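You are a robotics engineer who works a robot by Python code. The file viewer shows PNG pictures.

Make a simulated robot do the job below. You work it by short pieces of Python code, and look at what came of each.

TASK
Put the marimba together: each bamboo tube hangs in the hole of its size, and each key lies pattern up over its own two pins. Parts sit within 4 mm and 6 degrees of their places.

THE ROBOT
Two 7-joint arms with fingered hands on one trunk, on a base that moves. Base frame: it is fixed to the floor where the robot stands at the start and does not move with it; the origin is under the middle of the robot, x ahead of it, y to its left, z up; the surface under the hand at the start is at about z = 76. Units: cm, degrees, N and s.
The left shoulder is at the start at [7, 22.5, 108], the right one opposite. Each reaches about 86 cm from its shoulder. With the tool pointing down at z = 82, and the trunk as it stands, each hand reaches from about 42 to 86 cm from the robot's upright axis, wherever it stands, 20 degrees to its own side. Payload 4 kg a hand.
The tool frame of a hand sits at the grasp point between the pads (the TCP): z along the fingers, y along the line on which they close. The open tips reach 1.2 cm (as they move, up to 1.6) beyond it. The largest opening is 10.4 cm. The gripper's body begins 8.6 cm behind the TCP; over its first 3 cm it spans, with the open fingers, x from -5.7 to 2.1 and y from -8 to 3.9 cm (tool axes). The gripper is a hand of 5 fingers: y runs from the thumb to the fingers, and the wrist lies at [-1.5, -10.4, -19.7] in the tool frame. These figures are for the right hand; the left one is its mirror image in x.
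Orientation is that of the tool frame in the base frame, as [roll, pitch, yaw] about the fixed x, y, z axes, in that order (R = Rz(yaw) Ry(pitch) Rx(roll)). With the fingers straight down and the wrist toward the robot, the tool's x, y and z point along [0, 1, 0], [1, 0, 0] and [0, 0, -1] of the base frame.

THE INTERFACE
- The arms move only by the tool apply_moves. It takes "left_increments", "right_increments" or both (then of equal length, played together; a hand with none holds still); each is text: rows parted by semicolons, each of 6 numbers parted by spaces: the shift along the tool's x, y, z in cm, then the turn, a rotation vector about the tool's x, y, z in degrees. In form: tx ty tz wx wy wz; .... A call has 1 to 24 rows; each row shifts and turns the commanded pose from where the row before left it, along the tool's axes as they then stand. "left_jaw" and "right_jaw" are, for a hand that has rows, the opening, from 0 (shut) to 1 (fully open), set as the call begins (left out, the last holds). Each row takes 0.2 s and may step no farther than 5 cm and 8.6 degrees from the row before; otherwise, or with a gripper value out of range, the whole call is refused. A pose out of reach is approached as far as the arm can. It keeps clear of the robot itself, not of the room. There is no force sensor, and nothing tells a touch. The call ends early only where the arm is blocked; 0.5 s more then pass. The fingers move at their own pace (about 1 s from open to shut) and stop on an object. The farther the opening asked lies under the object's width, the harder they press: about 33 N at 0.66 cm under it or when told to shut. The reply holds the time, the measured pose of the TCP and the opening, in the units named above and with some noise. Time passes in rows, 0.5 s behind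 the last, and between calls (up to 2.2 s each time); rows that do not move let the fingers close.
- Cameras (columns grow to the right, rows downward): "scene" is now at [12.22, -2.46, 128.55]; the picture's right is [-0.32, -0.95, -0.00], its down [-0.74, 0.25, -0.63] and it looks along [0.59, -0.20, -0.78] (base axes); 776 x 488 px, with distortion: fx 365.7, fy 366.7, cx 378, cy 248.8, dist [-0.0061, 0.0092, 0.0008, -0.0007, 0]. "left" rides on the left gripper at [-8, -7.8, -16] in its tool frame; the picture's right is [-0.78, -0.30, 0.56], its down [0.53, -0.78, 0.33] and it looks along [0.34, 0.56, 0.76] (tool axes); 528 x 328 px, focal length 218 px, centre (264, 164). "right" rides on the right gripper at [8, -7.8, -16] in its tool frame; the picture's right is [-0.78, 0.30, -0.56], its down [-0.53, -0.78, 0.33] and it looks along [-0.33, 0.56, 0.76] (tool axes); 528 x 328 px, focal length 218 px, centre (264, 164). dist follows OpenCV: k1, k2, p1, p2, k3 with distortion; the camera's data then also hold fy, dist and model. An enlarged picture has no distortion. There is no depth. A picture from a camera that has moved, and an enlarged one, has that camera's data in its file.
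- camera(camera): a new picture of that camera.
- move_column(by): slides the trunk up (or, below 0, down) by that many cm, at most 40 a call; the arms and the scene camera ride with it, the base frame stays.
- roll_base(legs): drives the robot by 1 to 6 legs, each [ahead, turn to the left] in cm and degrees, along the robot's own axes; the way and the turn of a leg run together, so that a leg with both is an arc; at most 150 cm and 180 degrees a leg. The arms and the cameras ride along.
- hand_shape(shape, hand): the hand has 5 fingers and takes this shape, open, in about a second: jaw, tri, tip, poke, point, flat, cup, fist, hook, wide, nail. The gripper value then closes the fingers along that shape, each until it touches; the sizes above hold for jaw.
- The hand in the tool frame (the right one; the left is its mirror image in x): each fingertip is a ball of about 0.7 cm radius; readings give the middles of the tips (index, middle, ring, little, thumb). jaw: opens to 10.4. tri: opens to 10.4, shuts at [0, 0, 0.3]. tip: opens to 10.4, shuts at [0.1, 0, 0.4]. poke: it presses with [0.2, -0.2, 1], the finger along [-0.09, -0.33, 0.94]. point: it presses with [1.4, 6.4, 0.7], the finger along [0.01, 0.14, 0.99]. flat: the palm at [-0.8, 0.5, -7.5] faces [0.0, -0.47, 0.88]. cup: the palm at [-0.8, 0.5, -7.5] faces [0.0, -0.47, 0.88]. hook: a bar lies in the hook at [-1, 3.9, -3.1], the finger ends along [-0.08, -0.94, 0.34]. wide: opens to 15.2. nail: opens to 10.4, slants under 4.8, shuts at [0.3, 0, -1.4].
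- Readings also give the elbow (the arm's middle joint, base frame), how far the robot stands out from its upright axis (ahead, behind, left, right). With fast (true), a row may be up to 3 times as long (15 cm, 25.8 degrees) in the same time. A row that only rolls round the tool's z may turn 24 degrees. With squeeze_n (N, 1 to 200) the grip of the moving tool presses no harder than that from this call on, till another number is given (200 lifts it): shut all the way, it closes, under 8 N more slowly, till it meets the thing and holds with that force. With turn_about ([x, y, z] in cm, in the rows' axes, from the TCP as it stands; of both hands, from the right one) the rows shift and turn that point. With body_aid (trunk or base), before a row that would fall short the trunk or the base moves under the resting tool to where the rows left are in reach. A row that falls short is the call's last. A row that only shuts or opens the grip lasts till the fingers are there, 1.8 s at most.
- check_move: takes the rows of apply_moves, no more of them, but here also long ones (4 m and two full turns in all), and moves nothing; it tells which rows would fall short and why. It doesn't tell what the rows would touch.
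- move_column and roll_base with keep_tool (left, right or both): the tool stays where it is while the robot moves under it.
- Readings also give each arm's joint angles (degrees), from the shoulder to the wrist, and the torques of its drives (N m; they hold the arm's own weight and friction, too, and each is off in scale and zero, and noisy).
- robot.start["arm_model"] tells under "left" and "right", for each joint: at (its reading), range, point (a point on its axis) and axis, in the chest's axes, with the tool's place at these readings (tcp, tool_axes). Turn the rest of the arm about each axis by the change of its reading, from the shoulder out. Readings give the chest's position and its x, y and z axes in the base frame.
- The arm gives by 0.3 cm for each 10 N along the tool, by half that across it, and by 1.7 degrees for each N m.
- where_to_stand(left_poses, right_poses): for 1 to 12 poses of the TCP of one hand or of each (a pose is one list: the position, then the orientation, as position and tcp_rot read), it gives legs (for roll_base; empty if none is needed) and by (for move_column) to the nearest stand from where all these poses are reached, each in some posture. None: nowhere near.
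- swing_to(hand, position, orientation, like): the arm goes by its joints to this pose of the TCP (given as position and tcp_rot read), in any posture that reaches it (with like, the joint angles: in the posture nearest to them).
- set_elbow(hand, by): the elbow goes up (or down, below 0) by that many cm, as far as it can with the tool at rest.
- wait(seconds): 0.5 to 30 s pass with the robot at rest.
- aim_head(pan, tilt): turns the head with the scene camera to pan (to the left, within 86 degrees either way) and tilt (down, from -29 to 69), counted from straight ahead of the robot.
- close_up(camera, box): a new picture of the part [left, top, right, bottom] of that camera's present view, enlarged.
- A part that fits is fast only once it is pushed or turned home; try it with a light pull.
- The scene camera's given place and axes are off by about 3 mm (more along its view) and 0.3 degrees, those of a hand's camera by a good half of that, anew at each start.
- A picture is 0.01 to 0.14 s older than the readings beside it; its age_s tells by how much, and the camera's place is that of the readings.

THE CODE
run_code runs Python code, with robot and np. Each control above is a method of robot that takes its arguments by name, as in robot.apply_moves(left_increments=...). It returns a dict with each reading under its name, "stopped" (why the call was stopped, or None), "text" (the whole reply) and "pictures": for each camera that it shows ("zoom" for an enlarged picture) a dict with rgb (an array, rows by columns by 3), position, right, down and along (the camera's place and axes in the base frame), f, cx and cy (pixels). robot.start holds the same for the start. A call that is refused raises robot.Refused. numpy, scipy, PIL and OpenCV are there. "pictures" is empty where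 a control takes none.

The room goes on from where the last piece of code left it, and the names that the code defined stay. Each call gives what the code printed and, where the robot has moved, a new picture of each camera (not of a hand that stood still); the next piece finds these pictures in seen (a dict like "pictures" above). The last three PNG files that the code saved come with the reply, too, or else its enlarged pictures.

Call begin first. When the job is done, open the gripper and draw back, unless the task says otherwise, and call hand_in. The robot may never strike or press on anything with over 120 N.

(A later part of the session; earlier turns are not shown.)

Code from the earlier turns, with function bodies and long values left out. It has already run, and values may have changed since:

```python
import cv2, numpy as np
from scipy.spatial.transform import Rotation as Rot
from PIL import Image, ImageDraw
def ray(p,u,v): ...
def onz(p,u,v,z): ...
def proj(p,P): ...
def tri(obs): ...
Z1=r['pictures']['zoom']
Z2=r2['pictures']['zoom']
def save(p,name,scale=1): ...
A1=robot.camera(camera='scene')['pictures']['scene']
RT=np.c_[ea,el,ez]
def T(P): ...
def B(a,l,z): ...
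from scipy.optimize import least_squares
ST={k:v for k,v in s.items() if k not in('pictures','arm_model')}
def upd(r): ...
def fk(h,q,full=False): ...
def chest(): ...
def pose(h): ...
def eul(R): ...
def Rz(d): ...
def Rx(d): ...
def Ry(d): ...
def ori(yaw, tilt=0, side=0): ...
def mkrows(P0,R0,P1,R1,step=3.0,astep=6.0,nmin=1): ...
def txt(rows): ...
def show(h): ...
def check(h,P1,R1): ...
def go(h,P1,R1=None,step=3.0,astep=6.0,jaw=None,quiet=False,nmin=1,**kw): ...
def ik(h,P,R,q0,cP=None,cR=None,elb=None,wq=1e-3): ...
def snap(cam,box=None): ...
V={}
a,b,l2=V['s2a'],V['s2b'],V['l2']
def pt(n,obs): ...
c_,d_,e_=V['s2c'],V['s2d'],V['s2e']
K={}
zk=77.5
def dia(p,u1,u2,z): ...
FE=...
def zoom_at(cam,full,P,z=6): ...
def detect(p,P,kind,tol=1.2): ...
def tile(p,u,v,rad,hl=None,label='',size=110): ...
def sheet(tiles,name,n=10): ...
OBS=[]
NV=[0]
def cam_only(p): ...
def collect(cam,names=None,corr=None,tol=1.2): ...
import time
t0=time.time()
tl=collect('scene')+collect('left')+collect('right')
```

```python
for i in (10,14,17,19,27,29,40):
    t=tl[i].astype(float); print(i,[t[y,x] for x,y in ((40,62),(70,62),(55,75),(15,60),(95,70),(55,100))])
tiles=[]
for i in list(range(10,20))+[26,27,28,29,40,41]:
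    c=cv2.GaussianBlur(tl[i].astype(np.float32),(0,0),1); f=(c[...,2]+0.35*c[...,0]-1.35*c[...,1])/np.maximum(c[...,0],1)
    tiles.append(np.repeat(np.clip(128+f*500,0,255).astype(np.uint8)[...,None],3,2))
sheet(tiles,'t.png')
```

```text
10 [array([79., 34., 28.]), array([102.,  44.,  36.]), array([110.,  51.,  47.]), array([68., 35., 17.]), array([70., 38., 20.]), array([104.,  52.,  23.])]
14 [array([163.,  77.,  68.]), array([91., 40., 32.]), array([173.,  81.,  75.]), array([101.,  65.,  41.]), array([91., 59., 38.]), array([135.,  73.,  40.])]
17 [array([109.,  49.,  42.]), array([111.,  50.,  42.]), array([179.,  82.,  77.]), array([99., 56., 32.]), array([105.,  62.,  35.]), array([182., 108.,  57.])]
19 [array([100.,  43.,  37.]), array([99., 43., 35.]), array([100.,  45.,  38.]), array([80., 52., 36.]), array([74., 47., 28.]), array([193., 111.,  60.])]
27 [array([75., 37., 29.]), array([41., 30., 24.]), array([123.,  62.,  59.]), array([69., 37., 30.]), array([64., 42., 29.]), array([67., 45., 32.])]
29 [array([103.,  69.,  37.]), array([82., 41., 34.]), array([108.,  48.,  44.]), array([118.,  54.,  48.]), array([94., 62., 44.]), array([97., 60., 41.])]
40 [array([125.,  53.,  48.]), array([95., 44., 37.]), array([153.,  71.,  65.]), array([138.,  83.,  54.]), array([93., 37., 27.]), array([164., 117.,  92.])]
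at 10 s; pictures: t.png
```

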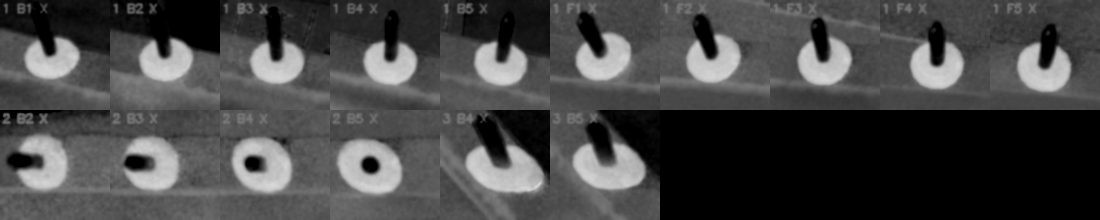

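```python
def detect(p,P,kind,tol=1.2):
    im=p['rgb'].astype(np.float32); u,v=proj(p,P); d=(np.array(P)-p['position'])@p['along']; ppc=p['f']/d
    rad=int((tol+1.5)*ppc); H,W=im.shape[:2]
    x0,y0,x1,y1=max(0,int(u-rad)),max(0,int(v-rad)),min(W,int(u+rad)),min(H,int(v+rad))
    if x1-x0<10 or y1-y0<10: return None
    c=cv2.GaussianBlur(im[y0:y1,x0:x1],(0,0),0.9)
    if kind=='hole':
        g=c[...,0]; bg=cv2.morphologyEx(g,cv2.MORPH_CLOSE,cv2.getStructuringElement(cv2.MORPH_ELLIPSE,(int(1.3*ppc)|1,)*2))
        m=(g/np.maximum(bg,1)<0.72); amin,amax=0.15,0.8
    else:
        f=(c[...,2]+0.35*c[...,0]-1.35*c[...,1])/np.maximum(c[...,0],1)
        m=f>0.055; amin,amax=0.8,3.8
        m=cv2.morphologyEx(m.astype(np.uint8),cv2.MORPH_OPEN,np.ones((3,3),np.uint8))
    cs,_=cv2.findContours(m.astype(np.uint8),cv2.RETR_EXTERNAL,cv2.CHAIN_APPROX_NONE)
    best=None
    for k in cs:
        hl=cv2.convexHull(k); M=cv2.moments(hl)
        if M['m00']<=0: continue
        A=M['m00']/ppc**2; cx,cy=M['m10']/M['m00']+x0,M['m01']/M['m00']+y0
        bx,by,bw,bh=cv2.boundingRect(hl)
        if bx<=0 or by<=0 or bx+bw>=x1-x0 or by+bh>=y1-y0: continue
        dd=np.hypot(cx-u,cy-v)/ppc
        if amin<A<amax and dd<tol and (best is None or dd<best[0]): best=(dd,cx+0.5,cy+0.5,A,hl+[x0,y0])
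    return best
OBS.clear()
tl=collect('scene')+collect('left')+collect('right'); sheet(tl,'t.png')
OBS[:]=[o for o in OBS if not(o['cam']=='scene' and o['n']=='k5a')]
for tg,R in ((B(52,-15,105),ori(20)),(B(52,5,108),ori(60)),(B(52,12,108),ori(90)),(B(55,-25,100),ori(0))):
    q,e,pts=ik('right',tg,R,ST['right_joint angles']); print(q,e,T(pts[3])); print(check('right',tg,R))
```

```text
[ 11.38  57.95  -8.52 132.02  44.99 -84.51  37.04] 0.00032816608987587916 [ 27.13 -44.14 112.96]
every row is in reach
right fingertips at the last pose, as now bent (base frame): [[50.7, -29.3, 104.7], [50.8, -31.0, 104.6], [50.9, -32.7, 105.0], [50.7, -34.2, 106.9], [39.0, -30.3, 104.8]]
[ 42.74  30.96 -32.77 115.38  52.39 -90.43   8.74] 0.0002865205200470756 [ 38.17 -28.25 109.93]
every row is in reach
right fingertips at the last pose, as now bent (base frame): [[54.9, -6.7, 107.7], [56.1, -7.9, 107.6], [57.3, -9.2, 108.0], [58.1, -10.4, 109.9], [46.7, -15.0, 107.8]]
[ 50.31  19.99 -35.98  97.51  65.23 -90.56 -21.28] 0.0003100362052879658 [ 40.55 -21.32 111.16]
every row is in reach
right fingertips at the last pose, as now bent (base frame): [[54.4, 1.3, 107.6], [56.0, 0.9, 107.5], [57.7, 0.3, 107.9], [59.0, -0.3, 109.8], [51.4, -10.0, 107.7]]
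[ -7.98  58.31   6.37 124.18  36.46 -77.7   43.61] 0.00037237397371060196 [ 21.67 -46.3  112.72]
every row is in reach
right fingertips at the last pose, as now bent (base frame): [[50.4, -41.8, 99.7], [49.9, -43.4, 99.6], [49.4, -45.0, 100.0], [48.8, -46.4, 101.9], [39.1, -38.7, 99.8]]
at 10 s; pictures: scene, t.png
```

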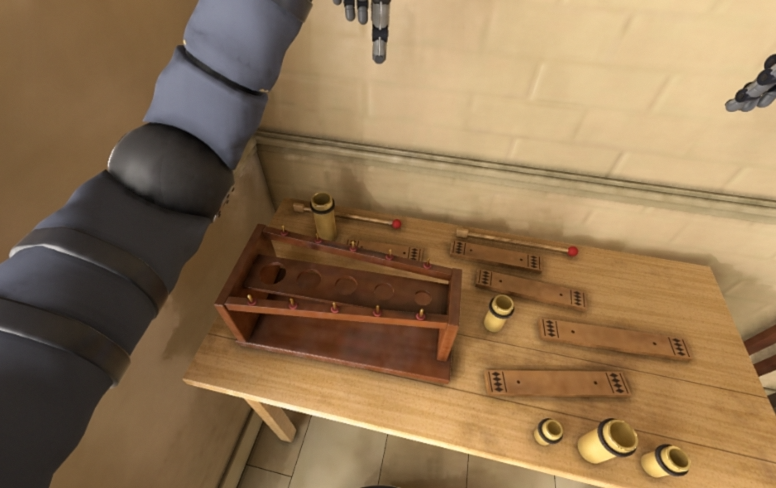

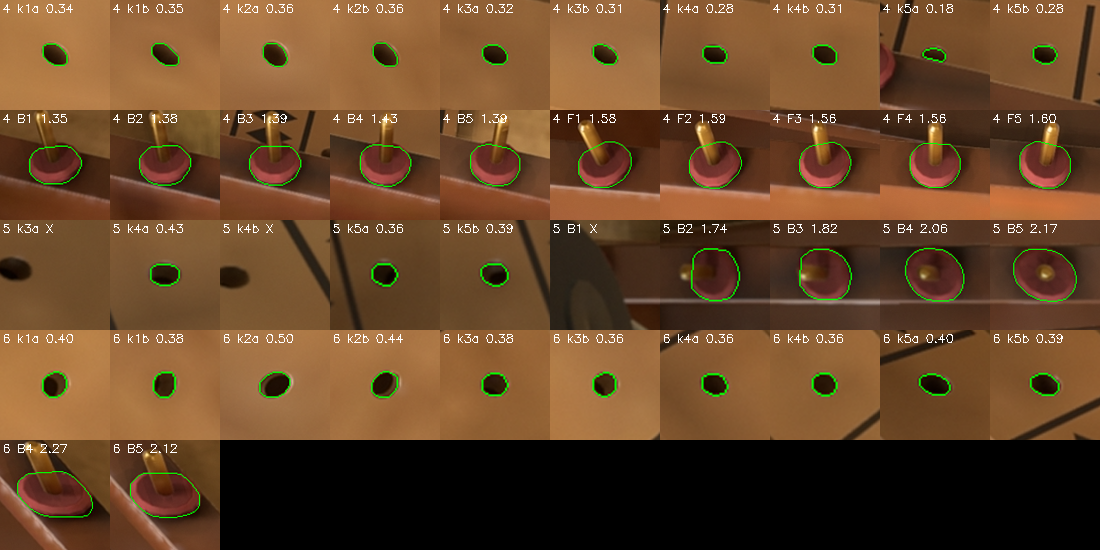

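```python
tl=[]
for tg,R in ((B(57,-28,100),ori(0)),(B(56,-12,106),ori(-25)),(B(54,-14,104),ori(50))):
    go('right',tg,R); upd(robot.wait(seconds=0.7)); tl+=collect('right'); save(snap('right'),'r%d.png'%NV[0])
sheet(tl,'t.png')
```

```text
right T [ 57.14 -27.98  99.96] y [ 1. -0. -0.] z [-0.   -0.01 -1.  ] gap 10.38 q [-6.0, 50.7, 13.1, 118.5, 36.4, -79.9, 30.9] elbowT [ 21.34 -43.68 109.28] chest z 129.98 stop None
right T [ 55.91 -11.98 105.84] y [ 0.9  -0.43  0.  ] z [ 0.  0. -1.] gap 10.38 q [41.6, 46.2, -39.8, 122.8, 26.5, -115.4, 82.1] elbowT [ 36.85 -35.88 113.38] chest z 130.09 stop None
right T [ 53.77 -14.15 104.19] y [0.64 0.77 0.  ] z [ 0.  0. -1.] gap 10.38 q [28.5, 74.6, -32.6, 120.3, 72.9, -57.1, 6.1] elbowT [ 29.17 -47.55 122.36] chest z 130.11 stop None
at 20 s; pictures: scene, right, r8.png, r9.png, t.png
```

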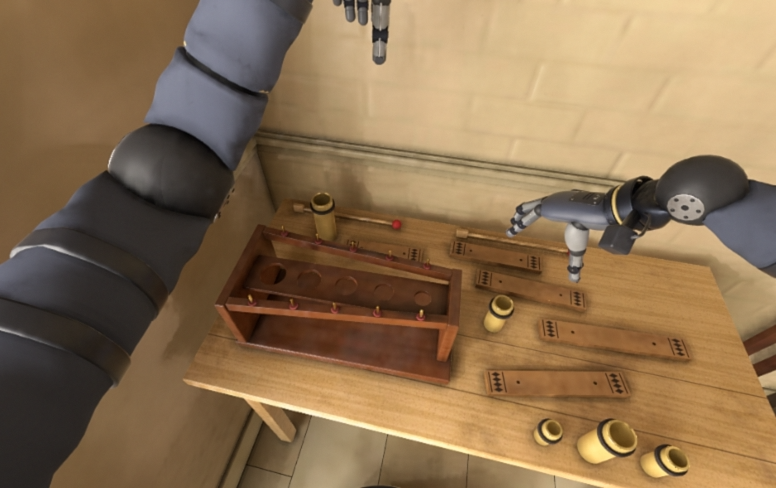

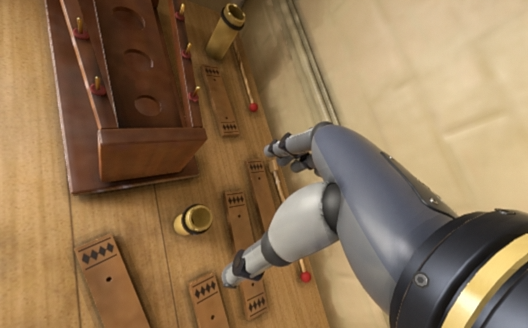

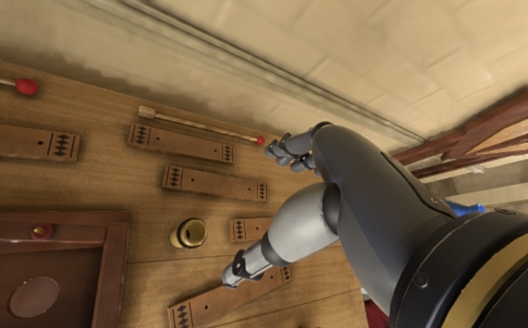

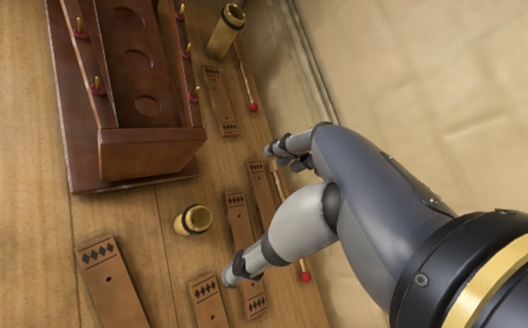

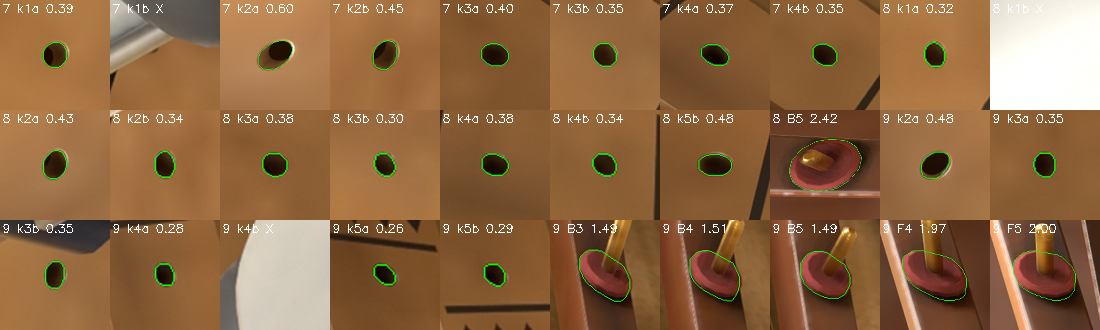

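```python
tl=[]
for tg,R in ((B(52,-3,106),ori(90)),(B(55,10,106),ori(90)),(B(53,22,105),ori(80)),(B(57,14,105),ori(35))):
    go('right',tg,R); upd(robot.wait(seconds=0.7)); tl+=collect('right'); save(snap('right'),'r%d.png'%NV[0])
sheet(tl,'t.png')
```

```text
right T [ 52.14  -2.99 105.9 ] y [0.   1.   0.01] z [ 0.    0.01 -1.  ] gap 10.38 q [46.0, 51.2, -40.1, 108.4, 86.6, -76.4, -29.4] elbowT [ 37.12 -37.76 116.39] chest z 130.11 stop None
right T [ 54.87  10.14 106.09] y [0. 1. 0.] z [-0.  0. -1.] gap 10.38 q [57.1, 29.6, -48.8, 92.7, 75.9, -78.2, -23.9] elbowT [ 42.01 -26.02 115.12] chest z 130.05 stop None
right T [ 53.16  22.31 104.77] y [ 0.17  0.99 -0.  ] z [ 0. -0. -1.] gap 10.38 q [60.3, 13.0, -55.5, 83.8, 60.1, -73.7, -6.5] elbowT [ 42.84 -15.7  115.01] chest z 130.12 stop None
right T [ 56.98  13.69 105.26] y [0.82 0.57 0.  ] z [-0.    0.01 -1.  ] gap 10.38 q [55.7, 21.9, -53.7, 99.9, 35.0, -85.7, 39.8] elbowT [ 41.96 -21.68 113.51] chest z 129.95 stop None
at 30 s; pictures: scene, right, r12.png, r13.png, t.png
```

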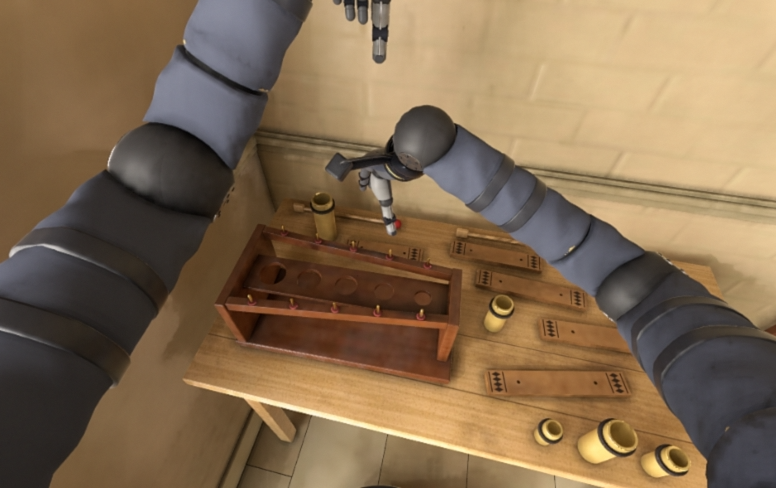

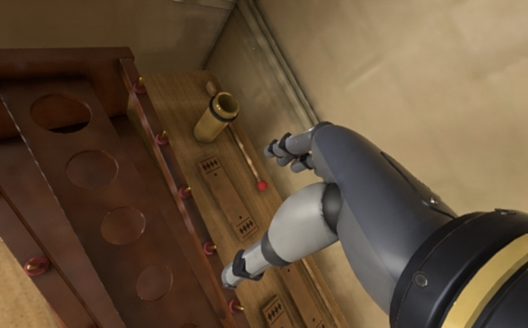

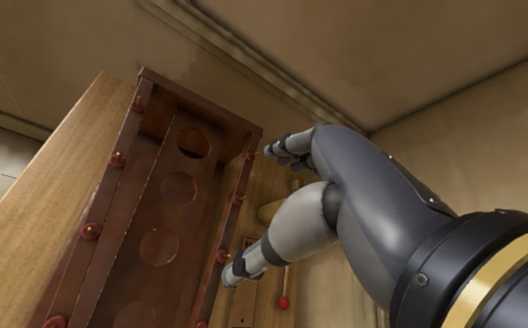

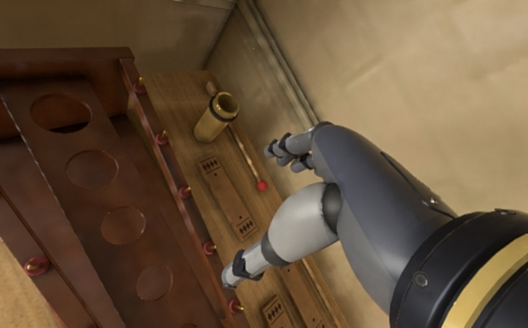

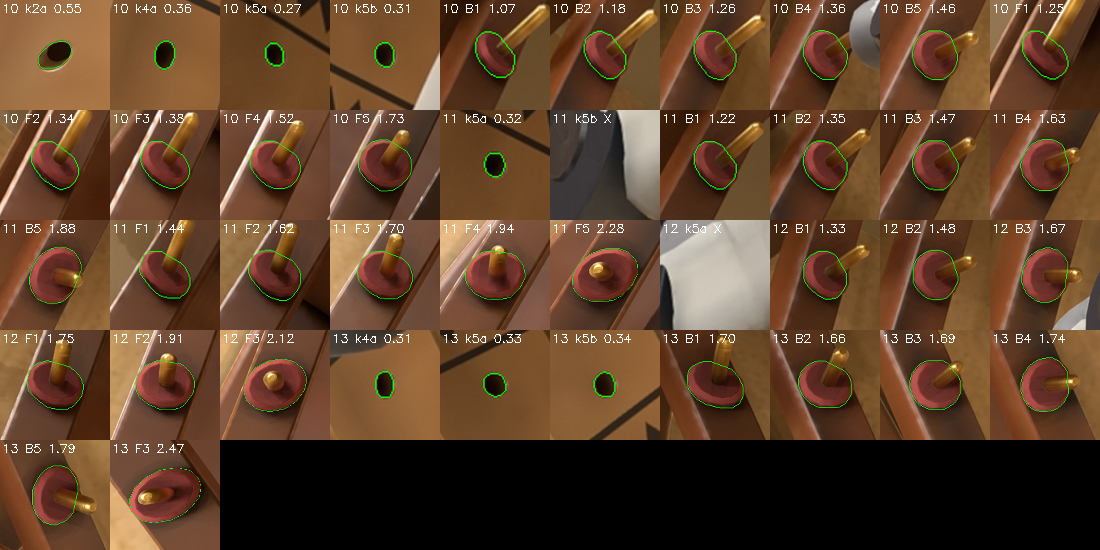

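```python
CAL={c:np.zeros(7) for c in('scene','left','right')}
def applyc(p,x):
    Rc=np.c_[p['right'],p['down'],p['along']]
    U,_,Vt=np.linalg.svd(Rc); Rc=U@Vt
    q=dict(p); q['position']=np.array(p['position'])+Rc@x[:3]; Rn=Rc@Rot.from_rotvec(np.radians(x[3:6])).as_matrix()
    q['right'],q['down'],q['along']=Rn.T
    if len(x)>6:
        q['f']=p['f']*(1+x[6]/100)
        if 'fy' in p: q['fy']=p['fy']*(1+x[6]/100)
    return q
def corr(cam,p): return applyc(p,CAL[cam])
def bundle(obs,verbose=True,fs=0.2):
    names=sorted({o['n'] for o in obs}); views=sorted({o['view'] for o in obs}); cams=list(CAL)
    ni={n:i for i,n in enumerate(names)}; vi={v:i for i,v in enumerate(views)}
    N=len(obs)
    Rc=np.array([np.c_[o['p']['right'],o['p']['down'],o['p']['along']] for o in obs]); U,_,Vt=np.linalg.svd(Rc); Rc=U@Vt
    Pc=np.array([o['p']['position'] for o in obs])
    xy=np.array([[(o['u']-o['p']['cx'])/o['p']['f'],(o['v']-o['p']['cy'])/o['p']['f']] for o in obs])
    I=np.array([ni[o['n']] for o in obs]);J=np.array([vi[o['view']] for o in obs]);Cc=np.array([cams.index(o['cam']) for o in obs])
    x0=np.r_[np.array([FE[n] for n in names]).ravel(),np.zeros(21),np.zeros(6*len(views))]
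    n3=3*len(names)
    sig=np.array([[.3,.3,.4,.3,.3,.3,fs],[.17,.17,.25,.17,.17,.17,fs],[.17,.17,.25,.17,.17,.17,fs]]).ravel()
    sv=np.tile([.05,.05,.05,.08,.08,.08],len(views))
    def res(x):
        X=x[:n3].reshape(-1,3);c=x[n3:n3+21].reshape(3,7);vv=x[n3+21:].reshape(-1,6)
        d=c[Cc,:6]+vv[J]
        Y=np.einsum('nji,nj->ni',Rc,X[I]-Pc)-d[:,:3]
        Y=Rot.from_rotvec(np.radians(d[:,3:])).inv().apply(Y)
        return (Y[:,:2]/Y[:,2:]*(1+c[Cc,6:]/100)-xy)*Y[:,2:]
    def f(x): return np.r_[res(x).ravel()/0.03,x[n3:n3+21]/sig,x[n3+21:]/sv]
    o=least_squares(f,x0,loss='soft_l1',f_scale=2)
    x=o.x; e=res(x); cov=np.linalg.pinv(o.jac.T@o.jac); sd=np.sqrt(np.diag(cov))
    for i,cn in enumerate(cams): CAL[cn]=x[n3+7*i:n3+7*i+7].copy(); print(cn,CAL[cn],'sd',sd[n3+7*i:n3+7*i+7])
    for n in names:
        FE[n]=x[3*ni[n]:3*ni[n]+3].copy()
        if verbose: print(n,T(FE[n]),sd[3*ni[n]:3*ni[n]+3],(I==ni[n]).sum())
    print('rms',np.sqrt((e**2).mean()),[(obs[i]['view'],obs[i]['n'],round(float(np.linalg.norm(e[i])),2)) for i in np.argsort(-np.linalg.norm(e,axis=1))[:6]])
    VN={v:x[n3+21+6*vi[v]:n3+27+6*vi[v]] for v in views}
    if verbose:
        for v in views: print(v,VN[v])
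    return VN
VN=bundle(OBS)
for i in range(1,6): print(i,np.linalg.norm(FE['k%da'%i]-FE['k%db'%i]),np.linalg.norm(FE['B%d'%i]-FE['F%d'%i]),T((FE['B%d'%i]+FE['F%d'%i])/2),np.degrees(np.arctan2(*T(FE['B%d'%i]-FE['F%d'%i])[1::-1])))
```

```text
scene [-0.15  0.2   0.38  0.14 -0.08 -0.17 -0.  ] sd [0.1  0.14 0.18 0.11 0.11 0.1  0.18]
left [ 0.05 -0.08 -0.06  0.06  0.19  0.06 -0.05] sd [0.11 0.11 0.14 0.11 0.11 0.1  0.19]
right [ 0.08  0.02 -0.09 -0.04 -0.05 -0.05 -0.03] sd [0.09 0.06 0.12 0.07 0.06 0.07 0.1 ]
B1 [56.46 33.19 93.9 ] [0.08 0.08 0.18] 5
B2 [56.05 25.77 93.89] [0.07 0.07 0.17] 6
B3 [55.65 18.35 93.89] [0.06 0.06 0.17] 7
B4 [55.25 10.92 93.88] [0.05 0.05 0.17] 7
B5 [54.83  3.5  93.89] [0.05 0.04 0.16] 8
F1 [39.93 32.57 93.9 ] [0.07 0.08 0.17] 4
F2 [40.9  25.2  93.89] [0.06 0.07 0.17] 4
F3 [41.87 17.83 93.89] [0.05 0.05 0.17] 5
F4 [42.84 10.45 93.88] [0.05 0.05 0.17] 4
F5 [43.81  3.07 93.87] [0.04 0.04 0.17] 4
k1a [ 56.73 -29.7   77.56] [0.07 0.07 0.19] 4
k1b [ 57.8  -46.21  77.57] [0.08 0.1  0.22] 2
k2a [ 43.02 -18.06  77.54] [0.05 0.05 0.18] 6
k2b [ 46.26 -32.88  77.56] [0.06 0.06 0.19] 4
k3a [ 66.59 -14.19  77.54] [0.07 0.06 0.19] 5
k3b [ 65.89 -27.96  77.55] [0.07 0.07 0.19] 5
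k4a [74.59 -6.67 77.49] [0.08 0.06 0.19] 8
k4b [ 74.38 -19.1   77.53] [0.08 0.07 0.19] 4
k5a [69.21 20.81 77.49] [0.08 0.07 0.19] 6
k5b [69.82  9.78 77.49] [0.08 0.06 0.19] 7
rms 0.005205203467913667 [(8, 'k2a', 0.02), (12, 'B1', 0.01), (9, 'k5a', 0.01), (4, 'k4b', 0.01), (6, 'k5b', 0.01), (12, 'B3', 0.01)]
4 [-0.    0.01  0.01  0.01 -0.01 -0.01]
5 [ 0.   -0.01 -0.    0.01  0.04  0.01]
6 [ 0.02  0.02 -0.05 -0.03 -0.   -0.04]
7 [ 0.03 -0.04 -0.    0.07  0.04 -0.  ]
8 [-0.04  0.04  0.04 -0.04 -0.11 -0.04]
9 [-0.01 -0.02  0.03 -0.01  0.    0.05]
10 [ 0.04 -0.03 -0.01  0.04  0.08  0.05]
11 [-0.    0.02 -0.    0.    0.   -0.06]
12 [-0.02  0.01 -0.04 -0.04 -0.02  0.06]
13 [-0.01  0.    0.03 -0.   -0.02 -0.03]
1 16.542735265861836 16.545069520199732 [48.19 32.88 93.9 ] 2.1671152655802652
2 15.16496990073632 15.157680021473377 [48.48 25.49 93.89] 2.186788288410615
3 13.786377454613373 13.793277592369671 [48.76 18.09 93.89] 2.177270995074694
4 12.432589897899163 12.42126694785707 [49.04 10.69 93.88] 2.181599087611881
5 11.048835895434497 11.027455956652835 [49.32  3.29 93.88] 2.2042721776374794
at 30 s; pictures: none, as the robot has not moved
```

```python
from scipy.ndimage import map_coordinates
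def circ(c,r,n=72,axis=None):
    t=np.linspace(0,2*np.pi,n,endpoint=False)
    if axis is None: e1,e2=np.array([1,0,0.]),np.array([0,1,0.])
    else:
        axis=axis/np.linalg.norm(axis); e1=np.cross([0,1,0.],axis); e1/=np.linalg.norm(e1); e2=np.cross(axis,e1)
    return np.array(c)+r*(np.outer(np.cos(t),e1)+np.outer(np.sin(t),e2))
def draw(p,curves,name=None,crop=None,scale=1,closed=True):
    im=p['rgb'].copy()
    if scale!=1: im=cv2.resize(im,None,fx=scale,fy=scale,interpolation=cv2.INTER_CUBIC)
    cols=[(0,255,0),(0,255,255),(255,0,255),(255,255,255),(0,128,255)]
    for i,c in enumerate(curves):
        uv=np.atleast_2d(proj(p,c))*scale-0.5
        for u,v in uv:
            if abs(u)<1e4 and abs(v)<1e4: cv2.circle(im,(int(round(u*8)),int(round(v*8))),7,cols[i%5],-1,cv2.LINE_AA,3)
    if name: Image.fromarray(im).save(name)
    return im
def edgepts(p,pts,rng_cm,sign=0,feat=None):
    # nearest strong edge along the normal of a closed projected curve
    if '_b' not in p: p['_b']=cv2.GaussianBlur(p['rgb'].astype(np.float32),(0,0),1.0)
    im=p['_b'] if feat is None else feat(p['_b'])[...,None]
    uv=proj(p,pts); tg=np.roll(uv,-1,0)-np.roll(uv,1,0); nr=np.c_[tg[:,1],-tg[:,0]]; nr/=np.linalg.norm(nr,axis=1)[:,None]
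    if ((uv-uv.mean(0))*nr).sum()<0: nr=-nr
    ppc=p['f']/((pts.mean(0)-p['position'])@p['along']); s_=np.arange(-rng_cm*ppc,rng_cm*ppc+.01,0.25)
    S=uv[:,None,:]+s_[None,:,None]*nr[:,None,:]-0.5
    val=np.stack([map_coordinates(im[...,k],[S[...,1],S[...,0]],order=1,mode='nearest') for k in range(im.shape[2])],-1)
    g=np.gradient(val,axis=1)*4
    g=np.linalg.norm(g,axis=2) if sign==0 else sign*g.sum(2)
    j=g.argmax(1); w=g.max(1); H,W=im.shape[:2]
    ok=(j>0)&(j<len(s_)-1)&(uv[:,0]>3)&(uv[:,0]<W-3)&(uv[:,1]>3)&(uv[:,1]<H-3)&(w>2)
    return uv+s_[j][:,None]*nr,nr,ok,ppc
def fitcirc(ps,c,r,rngs=(0.3,0.15,0.1),fixz=False,sign=0,feat=None,fixr=False):
    x=np.r_[c,r].astype(float); x00=x.copy()
    for rg in rngs:
        E=[edgepts(p,circ(x[:3],x[3],120),rg,sign,feat) for p in ps]
        def f(y):
            pts=circ(y[:3],y[3],120)
            return np.concatenate([(((proj(p,pts)-e)*nr).sum(1)/ppc)[ok] for p,(e,nr,ok,ppc) in zip(ps,E)]+[[(y[2]-x00[2])*(100 if fixz else 0.001),(y[3]-x00[3])*(100 if fixr else 0.001)]])
        o=least_squares(f,x,loss='cauchy',f_scale=0.02); x=o.x
    return x[:3],x[3],float(np.median(np.abs(o.fun)))
FR=snap('right'); FS=snap('scene')
SL={i:(FE['B%d'%i]+FE['F%d'%i])/2 for i in range(1,6)}
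HO={};ims=[]
for i,r0 in zip(range(1,6),(2.62,2.38,2.15,1.9,1.65)):
    c0=SL[i].copy(); c0[2]=90.8
    ps=[corr('right',applyc(zoom_at('right',FR,c0,z=3.5),np.zeros(6))),corr('scene',zoom_at('scene',FS,c0)),corr('scene',Z1)]
    c1,r1,e=fitcirc(ps,c0,r0); HO[i]=(c1,r1); print(i,T(c1),2*r1,e,T(c1-SL[i]))
    for p in ps:
        im=draw(p,[circ(c1,r1,40)]); u,v=proj(p,c1); ppc=p['f']/((c1-p['position'])@p['along'])
        ims.append(tile({'rgb':im},u,v,4*ppc,size=220))
sheet([ims[3*i+j] for j in range(3) for i in range(5)],'t.png',5)
```

```text
1 [48.2  32.85 91.23] 5.243053396383622 0.020797157619693852 [ 0.01 -0.03 -2.67]
2 [48.53 25.52 91.14] 4.789426513469022 0.016792272831242183 [ 0.06  0.03 -2.75]
3 [48.81 18.09 91.12] 4.293160607427774 0.015499234199858523 [ 0.06  0.   -2.77]
4 [49.08 10.67 91.13] 3.798964968362947 0.018511223150390783 [ 0.04 -0.01 -2.75]
Traceback (most recent call last):
  File "code17", line 47, in <module>
    ps=[corr('right',applyc(zoom_at('right',FR,c0,z=3.5),np.zeros(6))),corr('scene',zoom_at('scene',FS,c0)),corr('scene',Z1)]
                     ~~~~~~^^^^^^^^^^^^^^^^^^^^^^^^^^^^^^^^^^^^^^^^^^
  File "code16", line 4, in applyc
    Rc=np.c_[p['right'],p['down'],p['along']]
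             ~^^^^^^^^^
TypeError: 'NoneType' object is not subscriptable
at 30 s; pictures: 230_zoom.png, 231_zoom.png, 232_zoom.png
```

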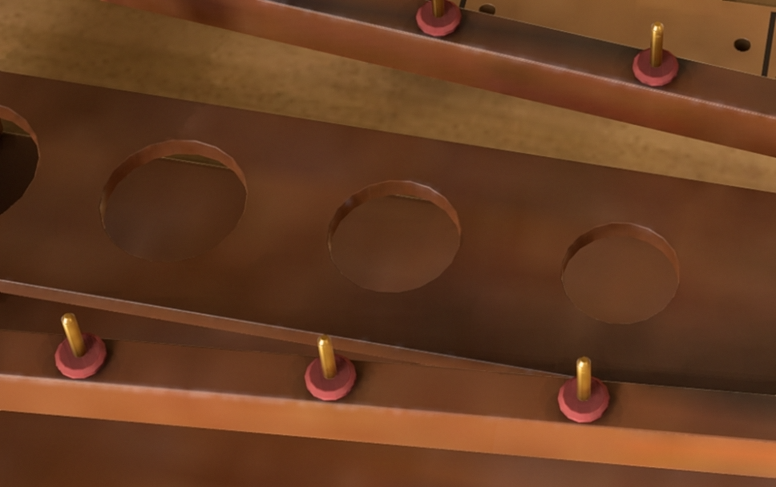

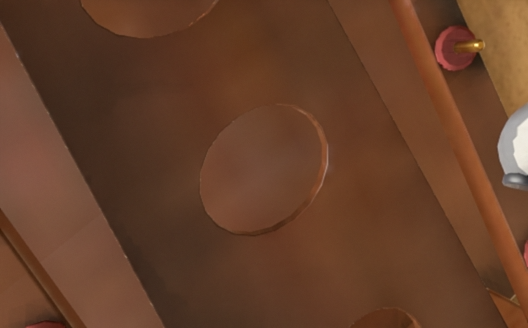

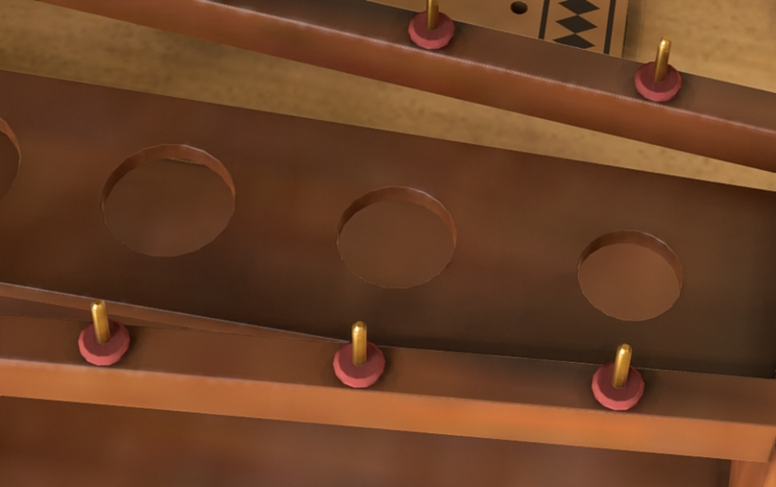

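```python
for i in range(1,6): c0=SL[i].copy(); c0[2]=91.13; HO[i]=(c0,(5.78-0.5*i)/2)
cs=lambda p: corr('scene',p)
TB={}
obs={'tA':[(V['s2e'],149,178),(Z2,357,401)],'tB':[(V['s2e'],445,205),(Z2,519,366)],'tC':[(V['s2e'],682,299),(Z2,637,395)],'tD':[(V['s2c'],276,351),(Z2,178,153)],'tE':[(V['s2a'],503,46),(Z1,307,62)]}
r0={'tA':1.1,'tB':2.0,'tC':1.35,'tD':1.6,'tE':1.8}
ims=[]
for n,ob in obs.items():
    ob=[(cs(p),u,v) for p,u,v in ob]; X,e=tri(ob); ps=[o[0] for o in ob]
    if n=='tE': ps.append(corr('right',zoom_at('right',FR,X)))
    c1,r1,e=fitcirc(ps,X,r0[n],(0.35,0.2,0.1),sign=1); TB[n]=dict(top=c1,ri=r1); print(n,T(c1),'inner d',2*r1,e,'h',c1[2]-76)
    for p in ps:
        im=draw(p,[circ(c1,r1,30),circ(c1,r1+0.35,30),circ([c1[0],c1[1],76.0],r1+0.35,30)]); cm=(c1+[c1[0],c1[1],76])/2; u,v=proj(p,cm); ppc=p['f']/((cm-p['position'])@p['along'])
        ims.append(tile({'rgb':im},u,v,7.5*ppc,size=330,label=n))
sheet(ims,'t.png',4)
```

```text
tA [ 34.37 -22.64  82.02] inner d 2.166881546433074 0.011248054222888104 h 6.020964155010773
tB [ 34.15 -30.98  87.37] inner d 3.6675782355748074 0.008457614238452444 h 11.369213035814752
tC [ 33.9  -41.04  83.63] inner d 2.664820312189127 0.007762741747200693 h 7.6319654939961055
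tD [ 55.48 -13.02  85.37] inner d 3.1568947148340016 0.012649562967258195 h 9.368084375848568
tE [72.08 31.01 89.54] inner d 4.1663270528950385 0.012625211573351686 h 13.538072900929564
at 30 s; pictures: t.png
```

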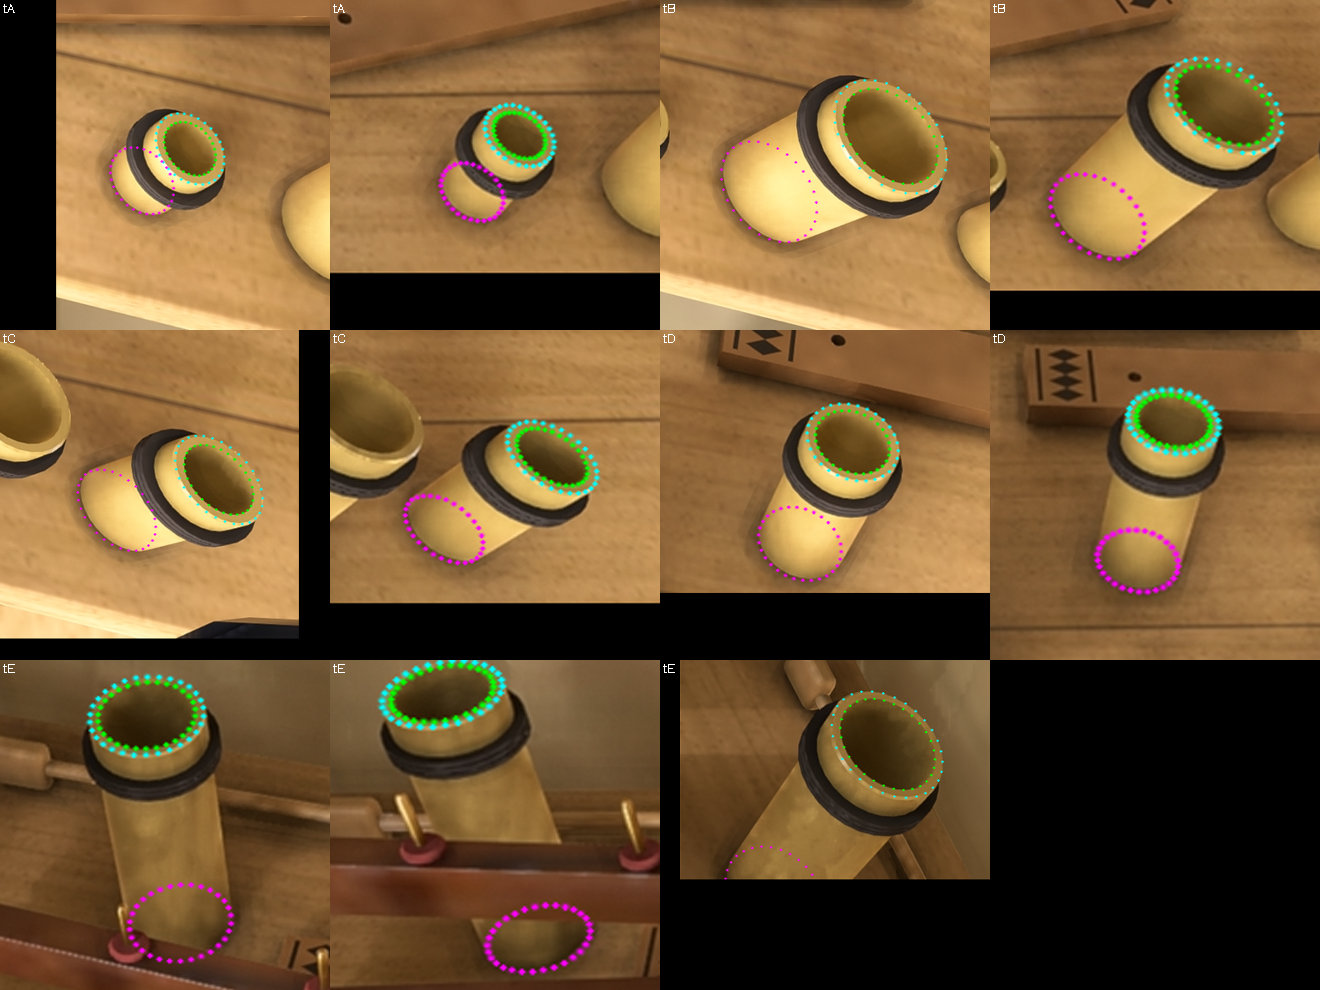

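```python
TU={5:TB['tA'],4:TB['tC'],3:TB['tD'],2:TB['tB'],1:TB['tE']}
for i in TU: TU[i]['ro']=TU[i]['ri']+0.35; TU[i]['h']=TU[i]['top'][2]-76
ims=[]
for i,p in ((2,cs(V['s2e'])),(2,cs(Z2)),(5,cs(V['s2e'])),(1,cs(Z1))):
    c1=TU[i]['top']; ro=TU[i]['ro']
    im=draw(p,[circ(c1-[0,0,1.6],ro,40),circ(c1-[0,0,1.6],ro+0.45,40),circ(c1-[0,0,2.2],ro+0.45,40)],scale=2); u,v=proj(p,c1-[0,0,1]); ppc=p['f']/((c1-p['position'])@p['along'])
    ims.append(tile({'rgb':im},2*u,2*v,2*3.8*ppc,size=380))
sheet(ims,'t.png',4)
zk=77.53
def corners(p,uvs):
    P=np.array([T(onz(cs(p),u,v,zk)) for u,v in uvs]); print(P[:,:2].round(2).tolist(),'w',np.linalg.norm(P[0]-P[3]),np.linalg.norm(P[1]-P[2]),'len',np.linalg.norm(P[0]-P[1]))
corners(V['s2d'],[(210,105),(729,172),(750,243),(217,176)])
corners(V['s2d'],[(17,288),(503,293),(535,376),(31,371)])
corners(V['s2c'],[(166,206),(629,306),(632,373),(156,267)])
corners(V['s2c'],[(56,86),(438,155),(440,209),(47,140)])
c,C=chest()
q0=np.array(ST['left_joint angles'])
for q in ([5,5,0,135,0,-20,0],[-10,0,-10,138,0,-20,0],[-15,0,0,135,0,0,0]):
    P,Q,pts=fk('left',q,True); print(q,'tcp',T(c+C@P),'elb',T(c+C@pts[3]),'wr',T(c+C@pts[5]),'y',(RT.T@C@Q)[:,1],'z',(RT.T@C@Q)[:,2])
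for t in np.linspace(0,1,7):
    q=q0+(np.array([-10,0,-10,138,0,-20,0])-q0)*t; P,Q,pts=fk('left',q,True); print('tcp',T(c+C@P),'elb',T(c+C@pts[3]),'wr',T(c+C@pts[5]))
```

```text
[[58.52, -22.8], [60.9, -53.27], [56.28, -53.15], [53.64, -22.99]] w 4.8851060435756235 4.619205649262287 len 30.563412283210194
[[43.93, -11.51], [49.87, -38.53], [45.34, -39.38], [39.4, -12.46]] w 4.626875221097263 4.608285876841213 len 27.66522657635744
[[69.11, -8.71], [67.96, -33.9], [63.57, -33.53], [64.71, -8.41]] w 4.407138341759121 4.405737849501516 len 25.21300701003566
[[76.8, -1.62], [76.51, -24.2], [72.45, -24.12], [72.43, -1.52]] w 4.366346898376279 4.065484480703796 len 22.590062494926247
[5, 5, 0, 135, 0, -20, 0] tcp [ 45.09  37.12 127.57] elb [ 3.62 27.8  97.37] wr [ 24.61  32.67 119.76] y [ 0.14 -0.04  0.99] z [ 0.94  0.32 -0.12]
[-10, 0, -10, 138, 0, -20, 0] tcp [ 43.69  27.84 118.23] elb [-3.63 22.08 97.11] wr [ 21.67  26.16 114.68] y [0.32 0.07 0.95] z [ 0.94  0.12 -0.32]
[-15, 0, 0, 135, 0, 0, 0] tcp [ 40.41  35.03 119.28] elb [-6.42 21.55 97.55] wr [ 20.1   30.07 111.33] y [0.12 0.04 0.99] z [ 0.95  0.3  -0.12]
tcp [ 59.34  14.7  132.02] elb [ 32.79  26.4  128.86] wr [ 48.94  12.94 151.75]
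tcp [ 62.47  13.64 125.87] elb [ 31.22  27.11 120.09] wr [ 48.69  16.11 143.32]
tcp [ 63.29  13.95 121.34] elb [ 27.37  27.09 111.95] wr [ 46.48  19.17 135.14]
tcp [ 61.83  16.11 118.27] elb [ 21.48  26.42 105.1 ] wr [ 42.36  21.87 127.66]
tcp [ 57.97  19.82 116.56] elb [ 13.96  25.24 100.09] wr [ 36.54  24.01 121.41]
tcp [ 51.76  24.15 116.4 ] elb [ 5.38 23.73 97.35] wr [ 29.43  25.46 116.95]
tcp [ 43.69  27.84 118.23] elb [-3.63 22.08 97.11] wr [ 21.67  26.16 114.68]
at 30 s; pictures: t.png
```

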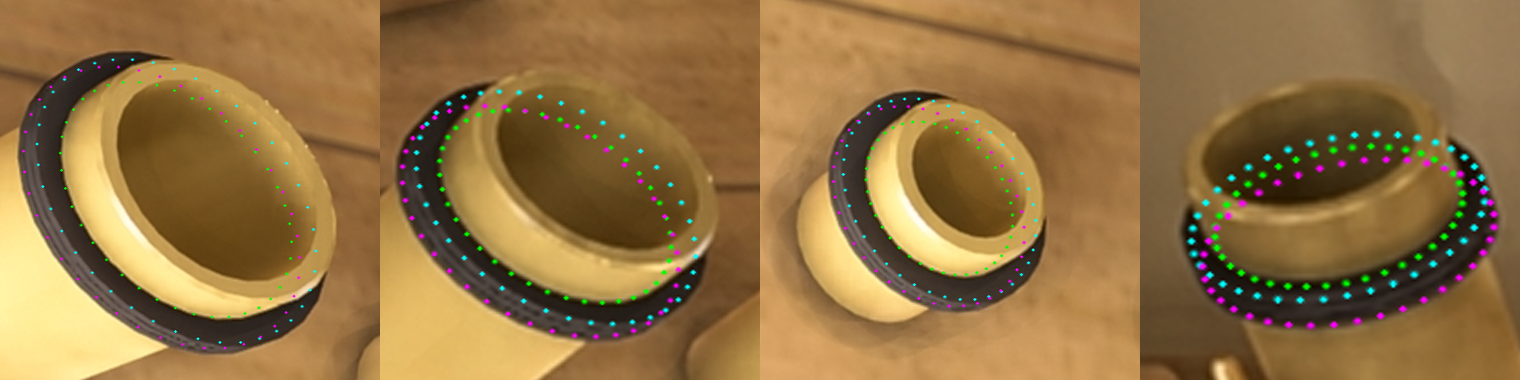

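```python
go('right',B(52,-22,106),ori(35))
c,C=chest()
qp=np.array([-15,3,0,136,0,55,0.])
for t in np.linspace(0,1,6):
    q=q0+(qp-q0)*t; P,Q,pts=fk('left',q,True); print('tcp',T(c+C@P),'elb',T(c+C@pts[3]),'wr',T(c+C@pts[5]))
P,Q=fk('left',qp)
try:
    r=upd(robot.swing_to(hand='left',position=[float(x) for x in c+C@P],orientation=eul(C@Q),like=[float(x) for x in qp])); print(r['text'])
except robot.Refused as e: print('refused',e)
show('left')
```

```text
right T [ 52.06 -22.19 106.  ] y [ 0.82  0.57 -0.  ] z [-0.  0. -1.] gap 10.38 q [21.5, 100.4, -36.1, 126.1, 75.8, -37.4, 22.3] elbowT [ 23.38 -50.75 135.17] chest z 129.81 stop None
tcp [ 59.34  14.67 131.86] elb [ 32.79  26.37 128.72] wr [ 48.95  12.9  151.59]
tcp [ 66.53  13.13 128.17] elb [ 30.38  27.47 117.72] wr [ 48.89  18.28 140.93]
tcp [ 66.94  17.   128.57] elb [ 24.38  27.44 107.98] wr [ 45.53  23.25 130.35]
tcp [ 59.27  24.84 130.1 ] elb [ 15.41  26.48 100.79] wr [ 38.93  27.2  121.08]
tcp [ 44.11  30.59 131.71] elb [ 4.53 24.92 97.11] wr [ 29.83  29.67 114.51]
tcp [ 25.28  29.57 133.32] elb [-6.95 23.17 97.47] wr [ 19.67  30.57 111.69]
refused it found no way there; nothing moved
left T [ 59.3   14.59 131.93] y [ 0.95  0.31 -0.  ] z [-0.  0. -1.] gap 10.33 q [85.2, -11.1, -33.4, 69.9, 19.6, -115.3, 39.3] elbowT [ 32.56  26.31 128.9 ] chest z 129.81 stop None
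at 33 s; pictures: scene, right
```

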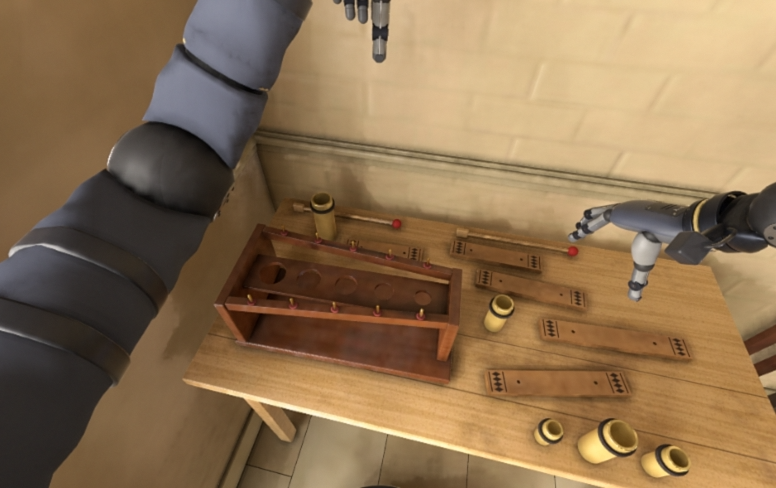

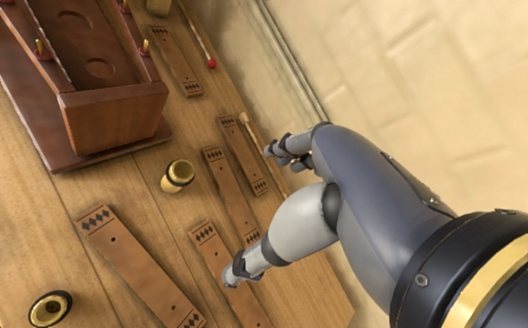

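```python
def swingq(h,q):
    c,C=chest(); P,Q=fk(h,q)
    try:
        r=upd(robot.swing_to(hand=h,position=[float(x) for x in c+C@P],orientation=eul(C@Q),like=[float(x) for x in q])); show(h); return True
    except robot.Refused as e: print('refused',e); return False
qp=np.array([-8,12,-8,132,0,50,0.])
for t in (0.35,0.7,1):
    q=q0+(qp-q0)*t; P,Q,pts=fk('left',q,True); print('tcp',T(c+C@P),'elb',T(c+C@pts[3]),'wr',T(c+C@pts[5]))
    if not swingq('left',q): break
```

```text
tcp [ 68.04  16.86 127.53] elb [ 26.55  29.46 111.22] wr [ 47.2   22.52 133.38]
left T [ 68.11  16.89 127.55] y [0.72 0.11 0.68] z [ 0.68 -0.28 -0.68] gap 10.38 q [90.1, 24.9, -84.3, 91.4, 18.3, -42.0, 88.7] elbowT [ 25.36  44.5  130.32] chest z 130.08 stop None
tcp [ 54.94  25.44 130.21] elb [11.53 29.81 99.52] wr [ 36.28  28.54 118.27]
refused it found no way there; nothing moved
at 35 s; pictures: scene, left
```

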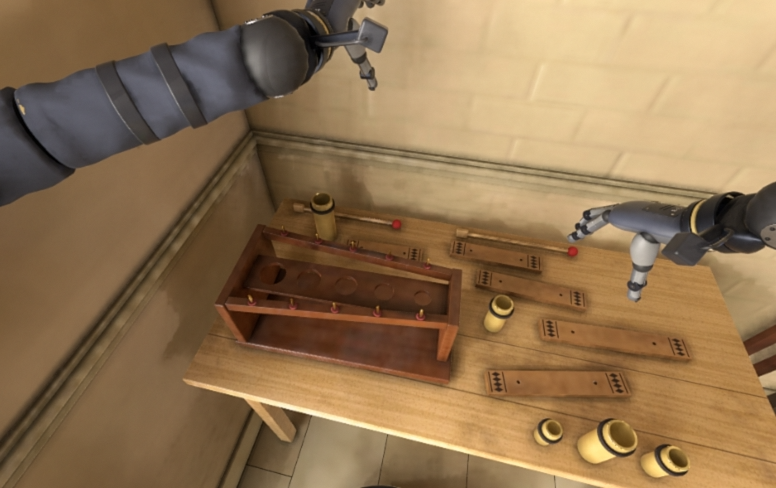

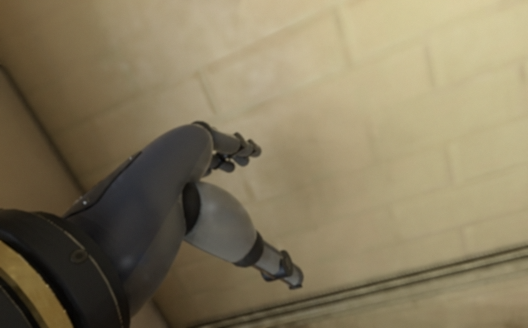

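```python
Sx=seen['scene']
pt('corner top',[(cs(A1),597,186),(cs(Sx),253,131)])
r=upd(robot.set_elbow(hand='left',by=-20)); print(r['text'][:600]); show('left')
```

```text
corner top [87.1  54.18 95.17] [0.05, 0.05]
time_s: 37.2
left_position: [69.97, -4.75, 127.5]
left_tcp_rot: [135.1, 16.0, 65.6]
left_finger_gap: 10.38
left_shape: jaw
left_fingertips: [[-0.55, 5.75, 0.28], [1.09, 5.83, 0.43], [2.75, 6.07, 0.0], [4.27, 5.73, -1.95], [-0.03, -5.8, 0.19]]
left_joint angles: [50.3, -8.7, -18.4, 91.4, 10.8, -58.7, 18.0]
left_joint torques: [16.97, -3.46, 1.67, 7.33, -0.1, 1.29, 0.0]
left_elbow: [33.07, 17.23, 110.66]
right_position: [42.77, -37.01, 106.01]
right_tcp_rot: [-179.9, 0.4, 107.3]
right_finger_gap: 10.38
right_shape: jaw
right_fingertips: [[0.6, 5.81, 0.29], [-1.03, 5.9, 0.36], [-2.88, 5.87, 0.06]
left T [ 68.07  16.87 127.5 ] y [0.73 0.11 0.68] z [ 0.68 -0.28 -0.68] gap 10.38 q [50.3, -8.7, -18.4, 91.4, 10.8, -58.7, 18.0] elbowT [ 26.22  26.51 110.66] chest z 129.81 stop None
at 37 s; pictures: scene
```

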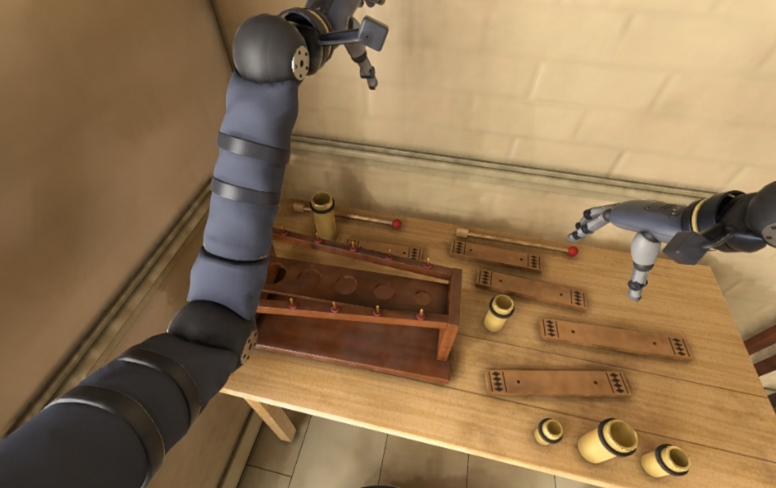

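```python
qa=np.array(ST['left_joint angles']); qp=np.array([-8,8,-8,132,0,45,0.])
for t in np.linspace(0,1,9)[1:]:
    c,C=chest(); q=qa+(qp-qa)*t; P,Q,pts=fk('left',q,True)
    r=go('left',c+C@P,C@Q)
    if r['stopped']: break
    if T(ST['left_elbow'])[1]>34:
        upd(robot.set_elbow(hand='left',by=-8)); print('  lowered',T(ST['left_elbow']))
        if T(ST['left_elbow'])[1]>38: break
```

```text
left T [ 67.02  19.66 127.56] y [0.57 0.15 0.81] z [ 0.81 -0.25 -0.53] gap 10.38 q [44.5, -0.5, -22.8, 96.8, 8.5, -44.0, 24.8] elbowT [ 23.59  30.05 107.79] chest z 130.08 stop None
left T [ 65.36  21.91 128.17] y [0.41 0.16 0.9 ] z [ 0.91 -0.19 -0.38] gap 10.38 q [39.7, 4.6, -24.9, 101.1, -1.1, -32.3, 33.6] elbowT [ 20.66  32.1  105.73] chest z 129.88 stop None
left T [ 61.46  24.37 128.48] y [0.22 0.15 0.96] z [ 0.97 -0.14 -0.2 ] gap 10.38 q [29.9, 4.2, -20.1, 107.0, -8.7, -19.5, 32.9] elbowT [ 16.55  30.76 102.27] chest z 129.88 stop None
left T [ 57.28  26.16 129.49] y [0.04 0.12 0.99] z [ 1.   -0.06 -0.03] gap 10.38 q [22.0, 1.6, -15.2, 111.7, -14.7, -7.7, 30.5] elbowT [ 12.96  28.34 100.03] chest z 129.88 stop None
left T [ 51.91  27.59 130.05] y [-0.16  0.05  0.99] z [ 0.99 -0.01  0.16] gap 10.38 q [13.4, -0.2, -10.4, 116.4, -17.7, 7.0, 27.3] elbowT [ 8.83 25.89 98.23] chest z 129.88 stop None
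left T [ 45.56  27.94 130.82] y [-0.34 -0.02  0.94] z [0.94 0.04 0.34] gap 10.38 q [5.4, -2.0, -7.3, 121.5, -15.7, 20.5, 20.6] elbowT [ 5.11 23.64 97.55] chest z 130.04 stop None
left T [ 38.93  27.69 132.53] y [-0.49 -0.1   0.87] z [0.87 0.05 0.5 ] gap 10.38 q [-1.3, -1.9, -4.8, 127.4, -15.4, 31.9, 17.9] elbowT [ 1.29 22.51 97.18] chest z 130.04 stop None
left T [ 31.46  26.77 132.65] y [-0.63 -0.19  0.75] z [0.76 0.04 0.65] gap 10.38 q [-8.5, 5.5, -6.1, 131.7, -3.9, 45.6, 4.2] elbowT [-3.97 25.69 97.32] chest z 130.03 stop None
at 45 s; pictures: scene, left
```

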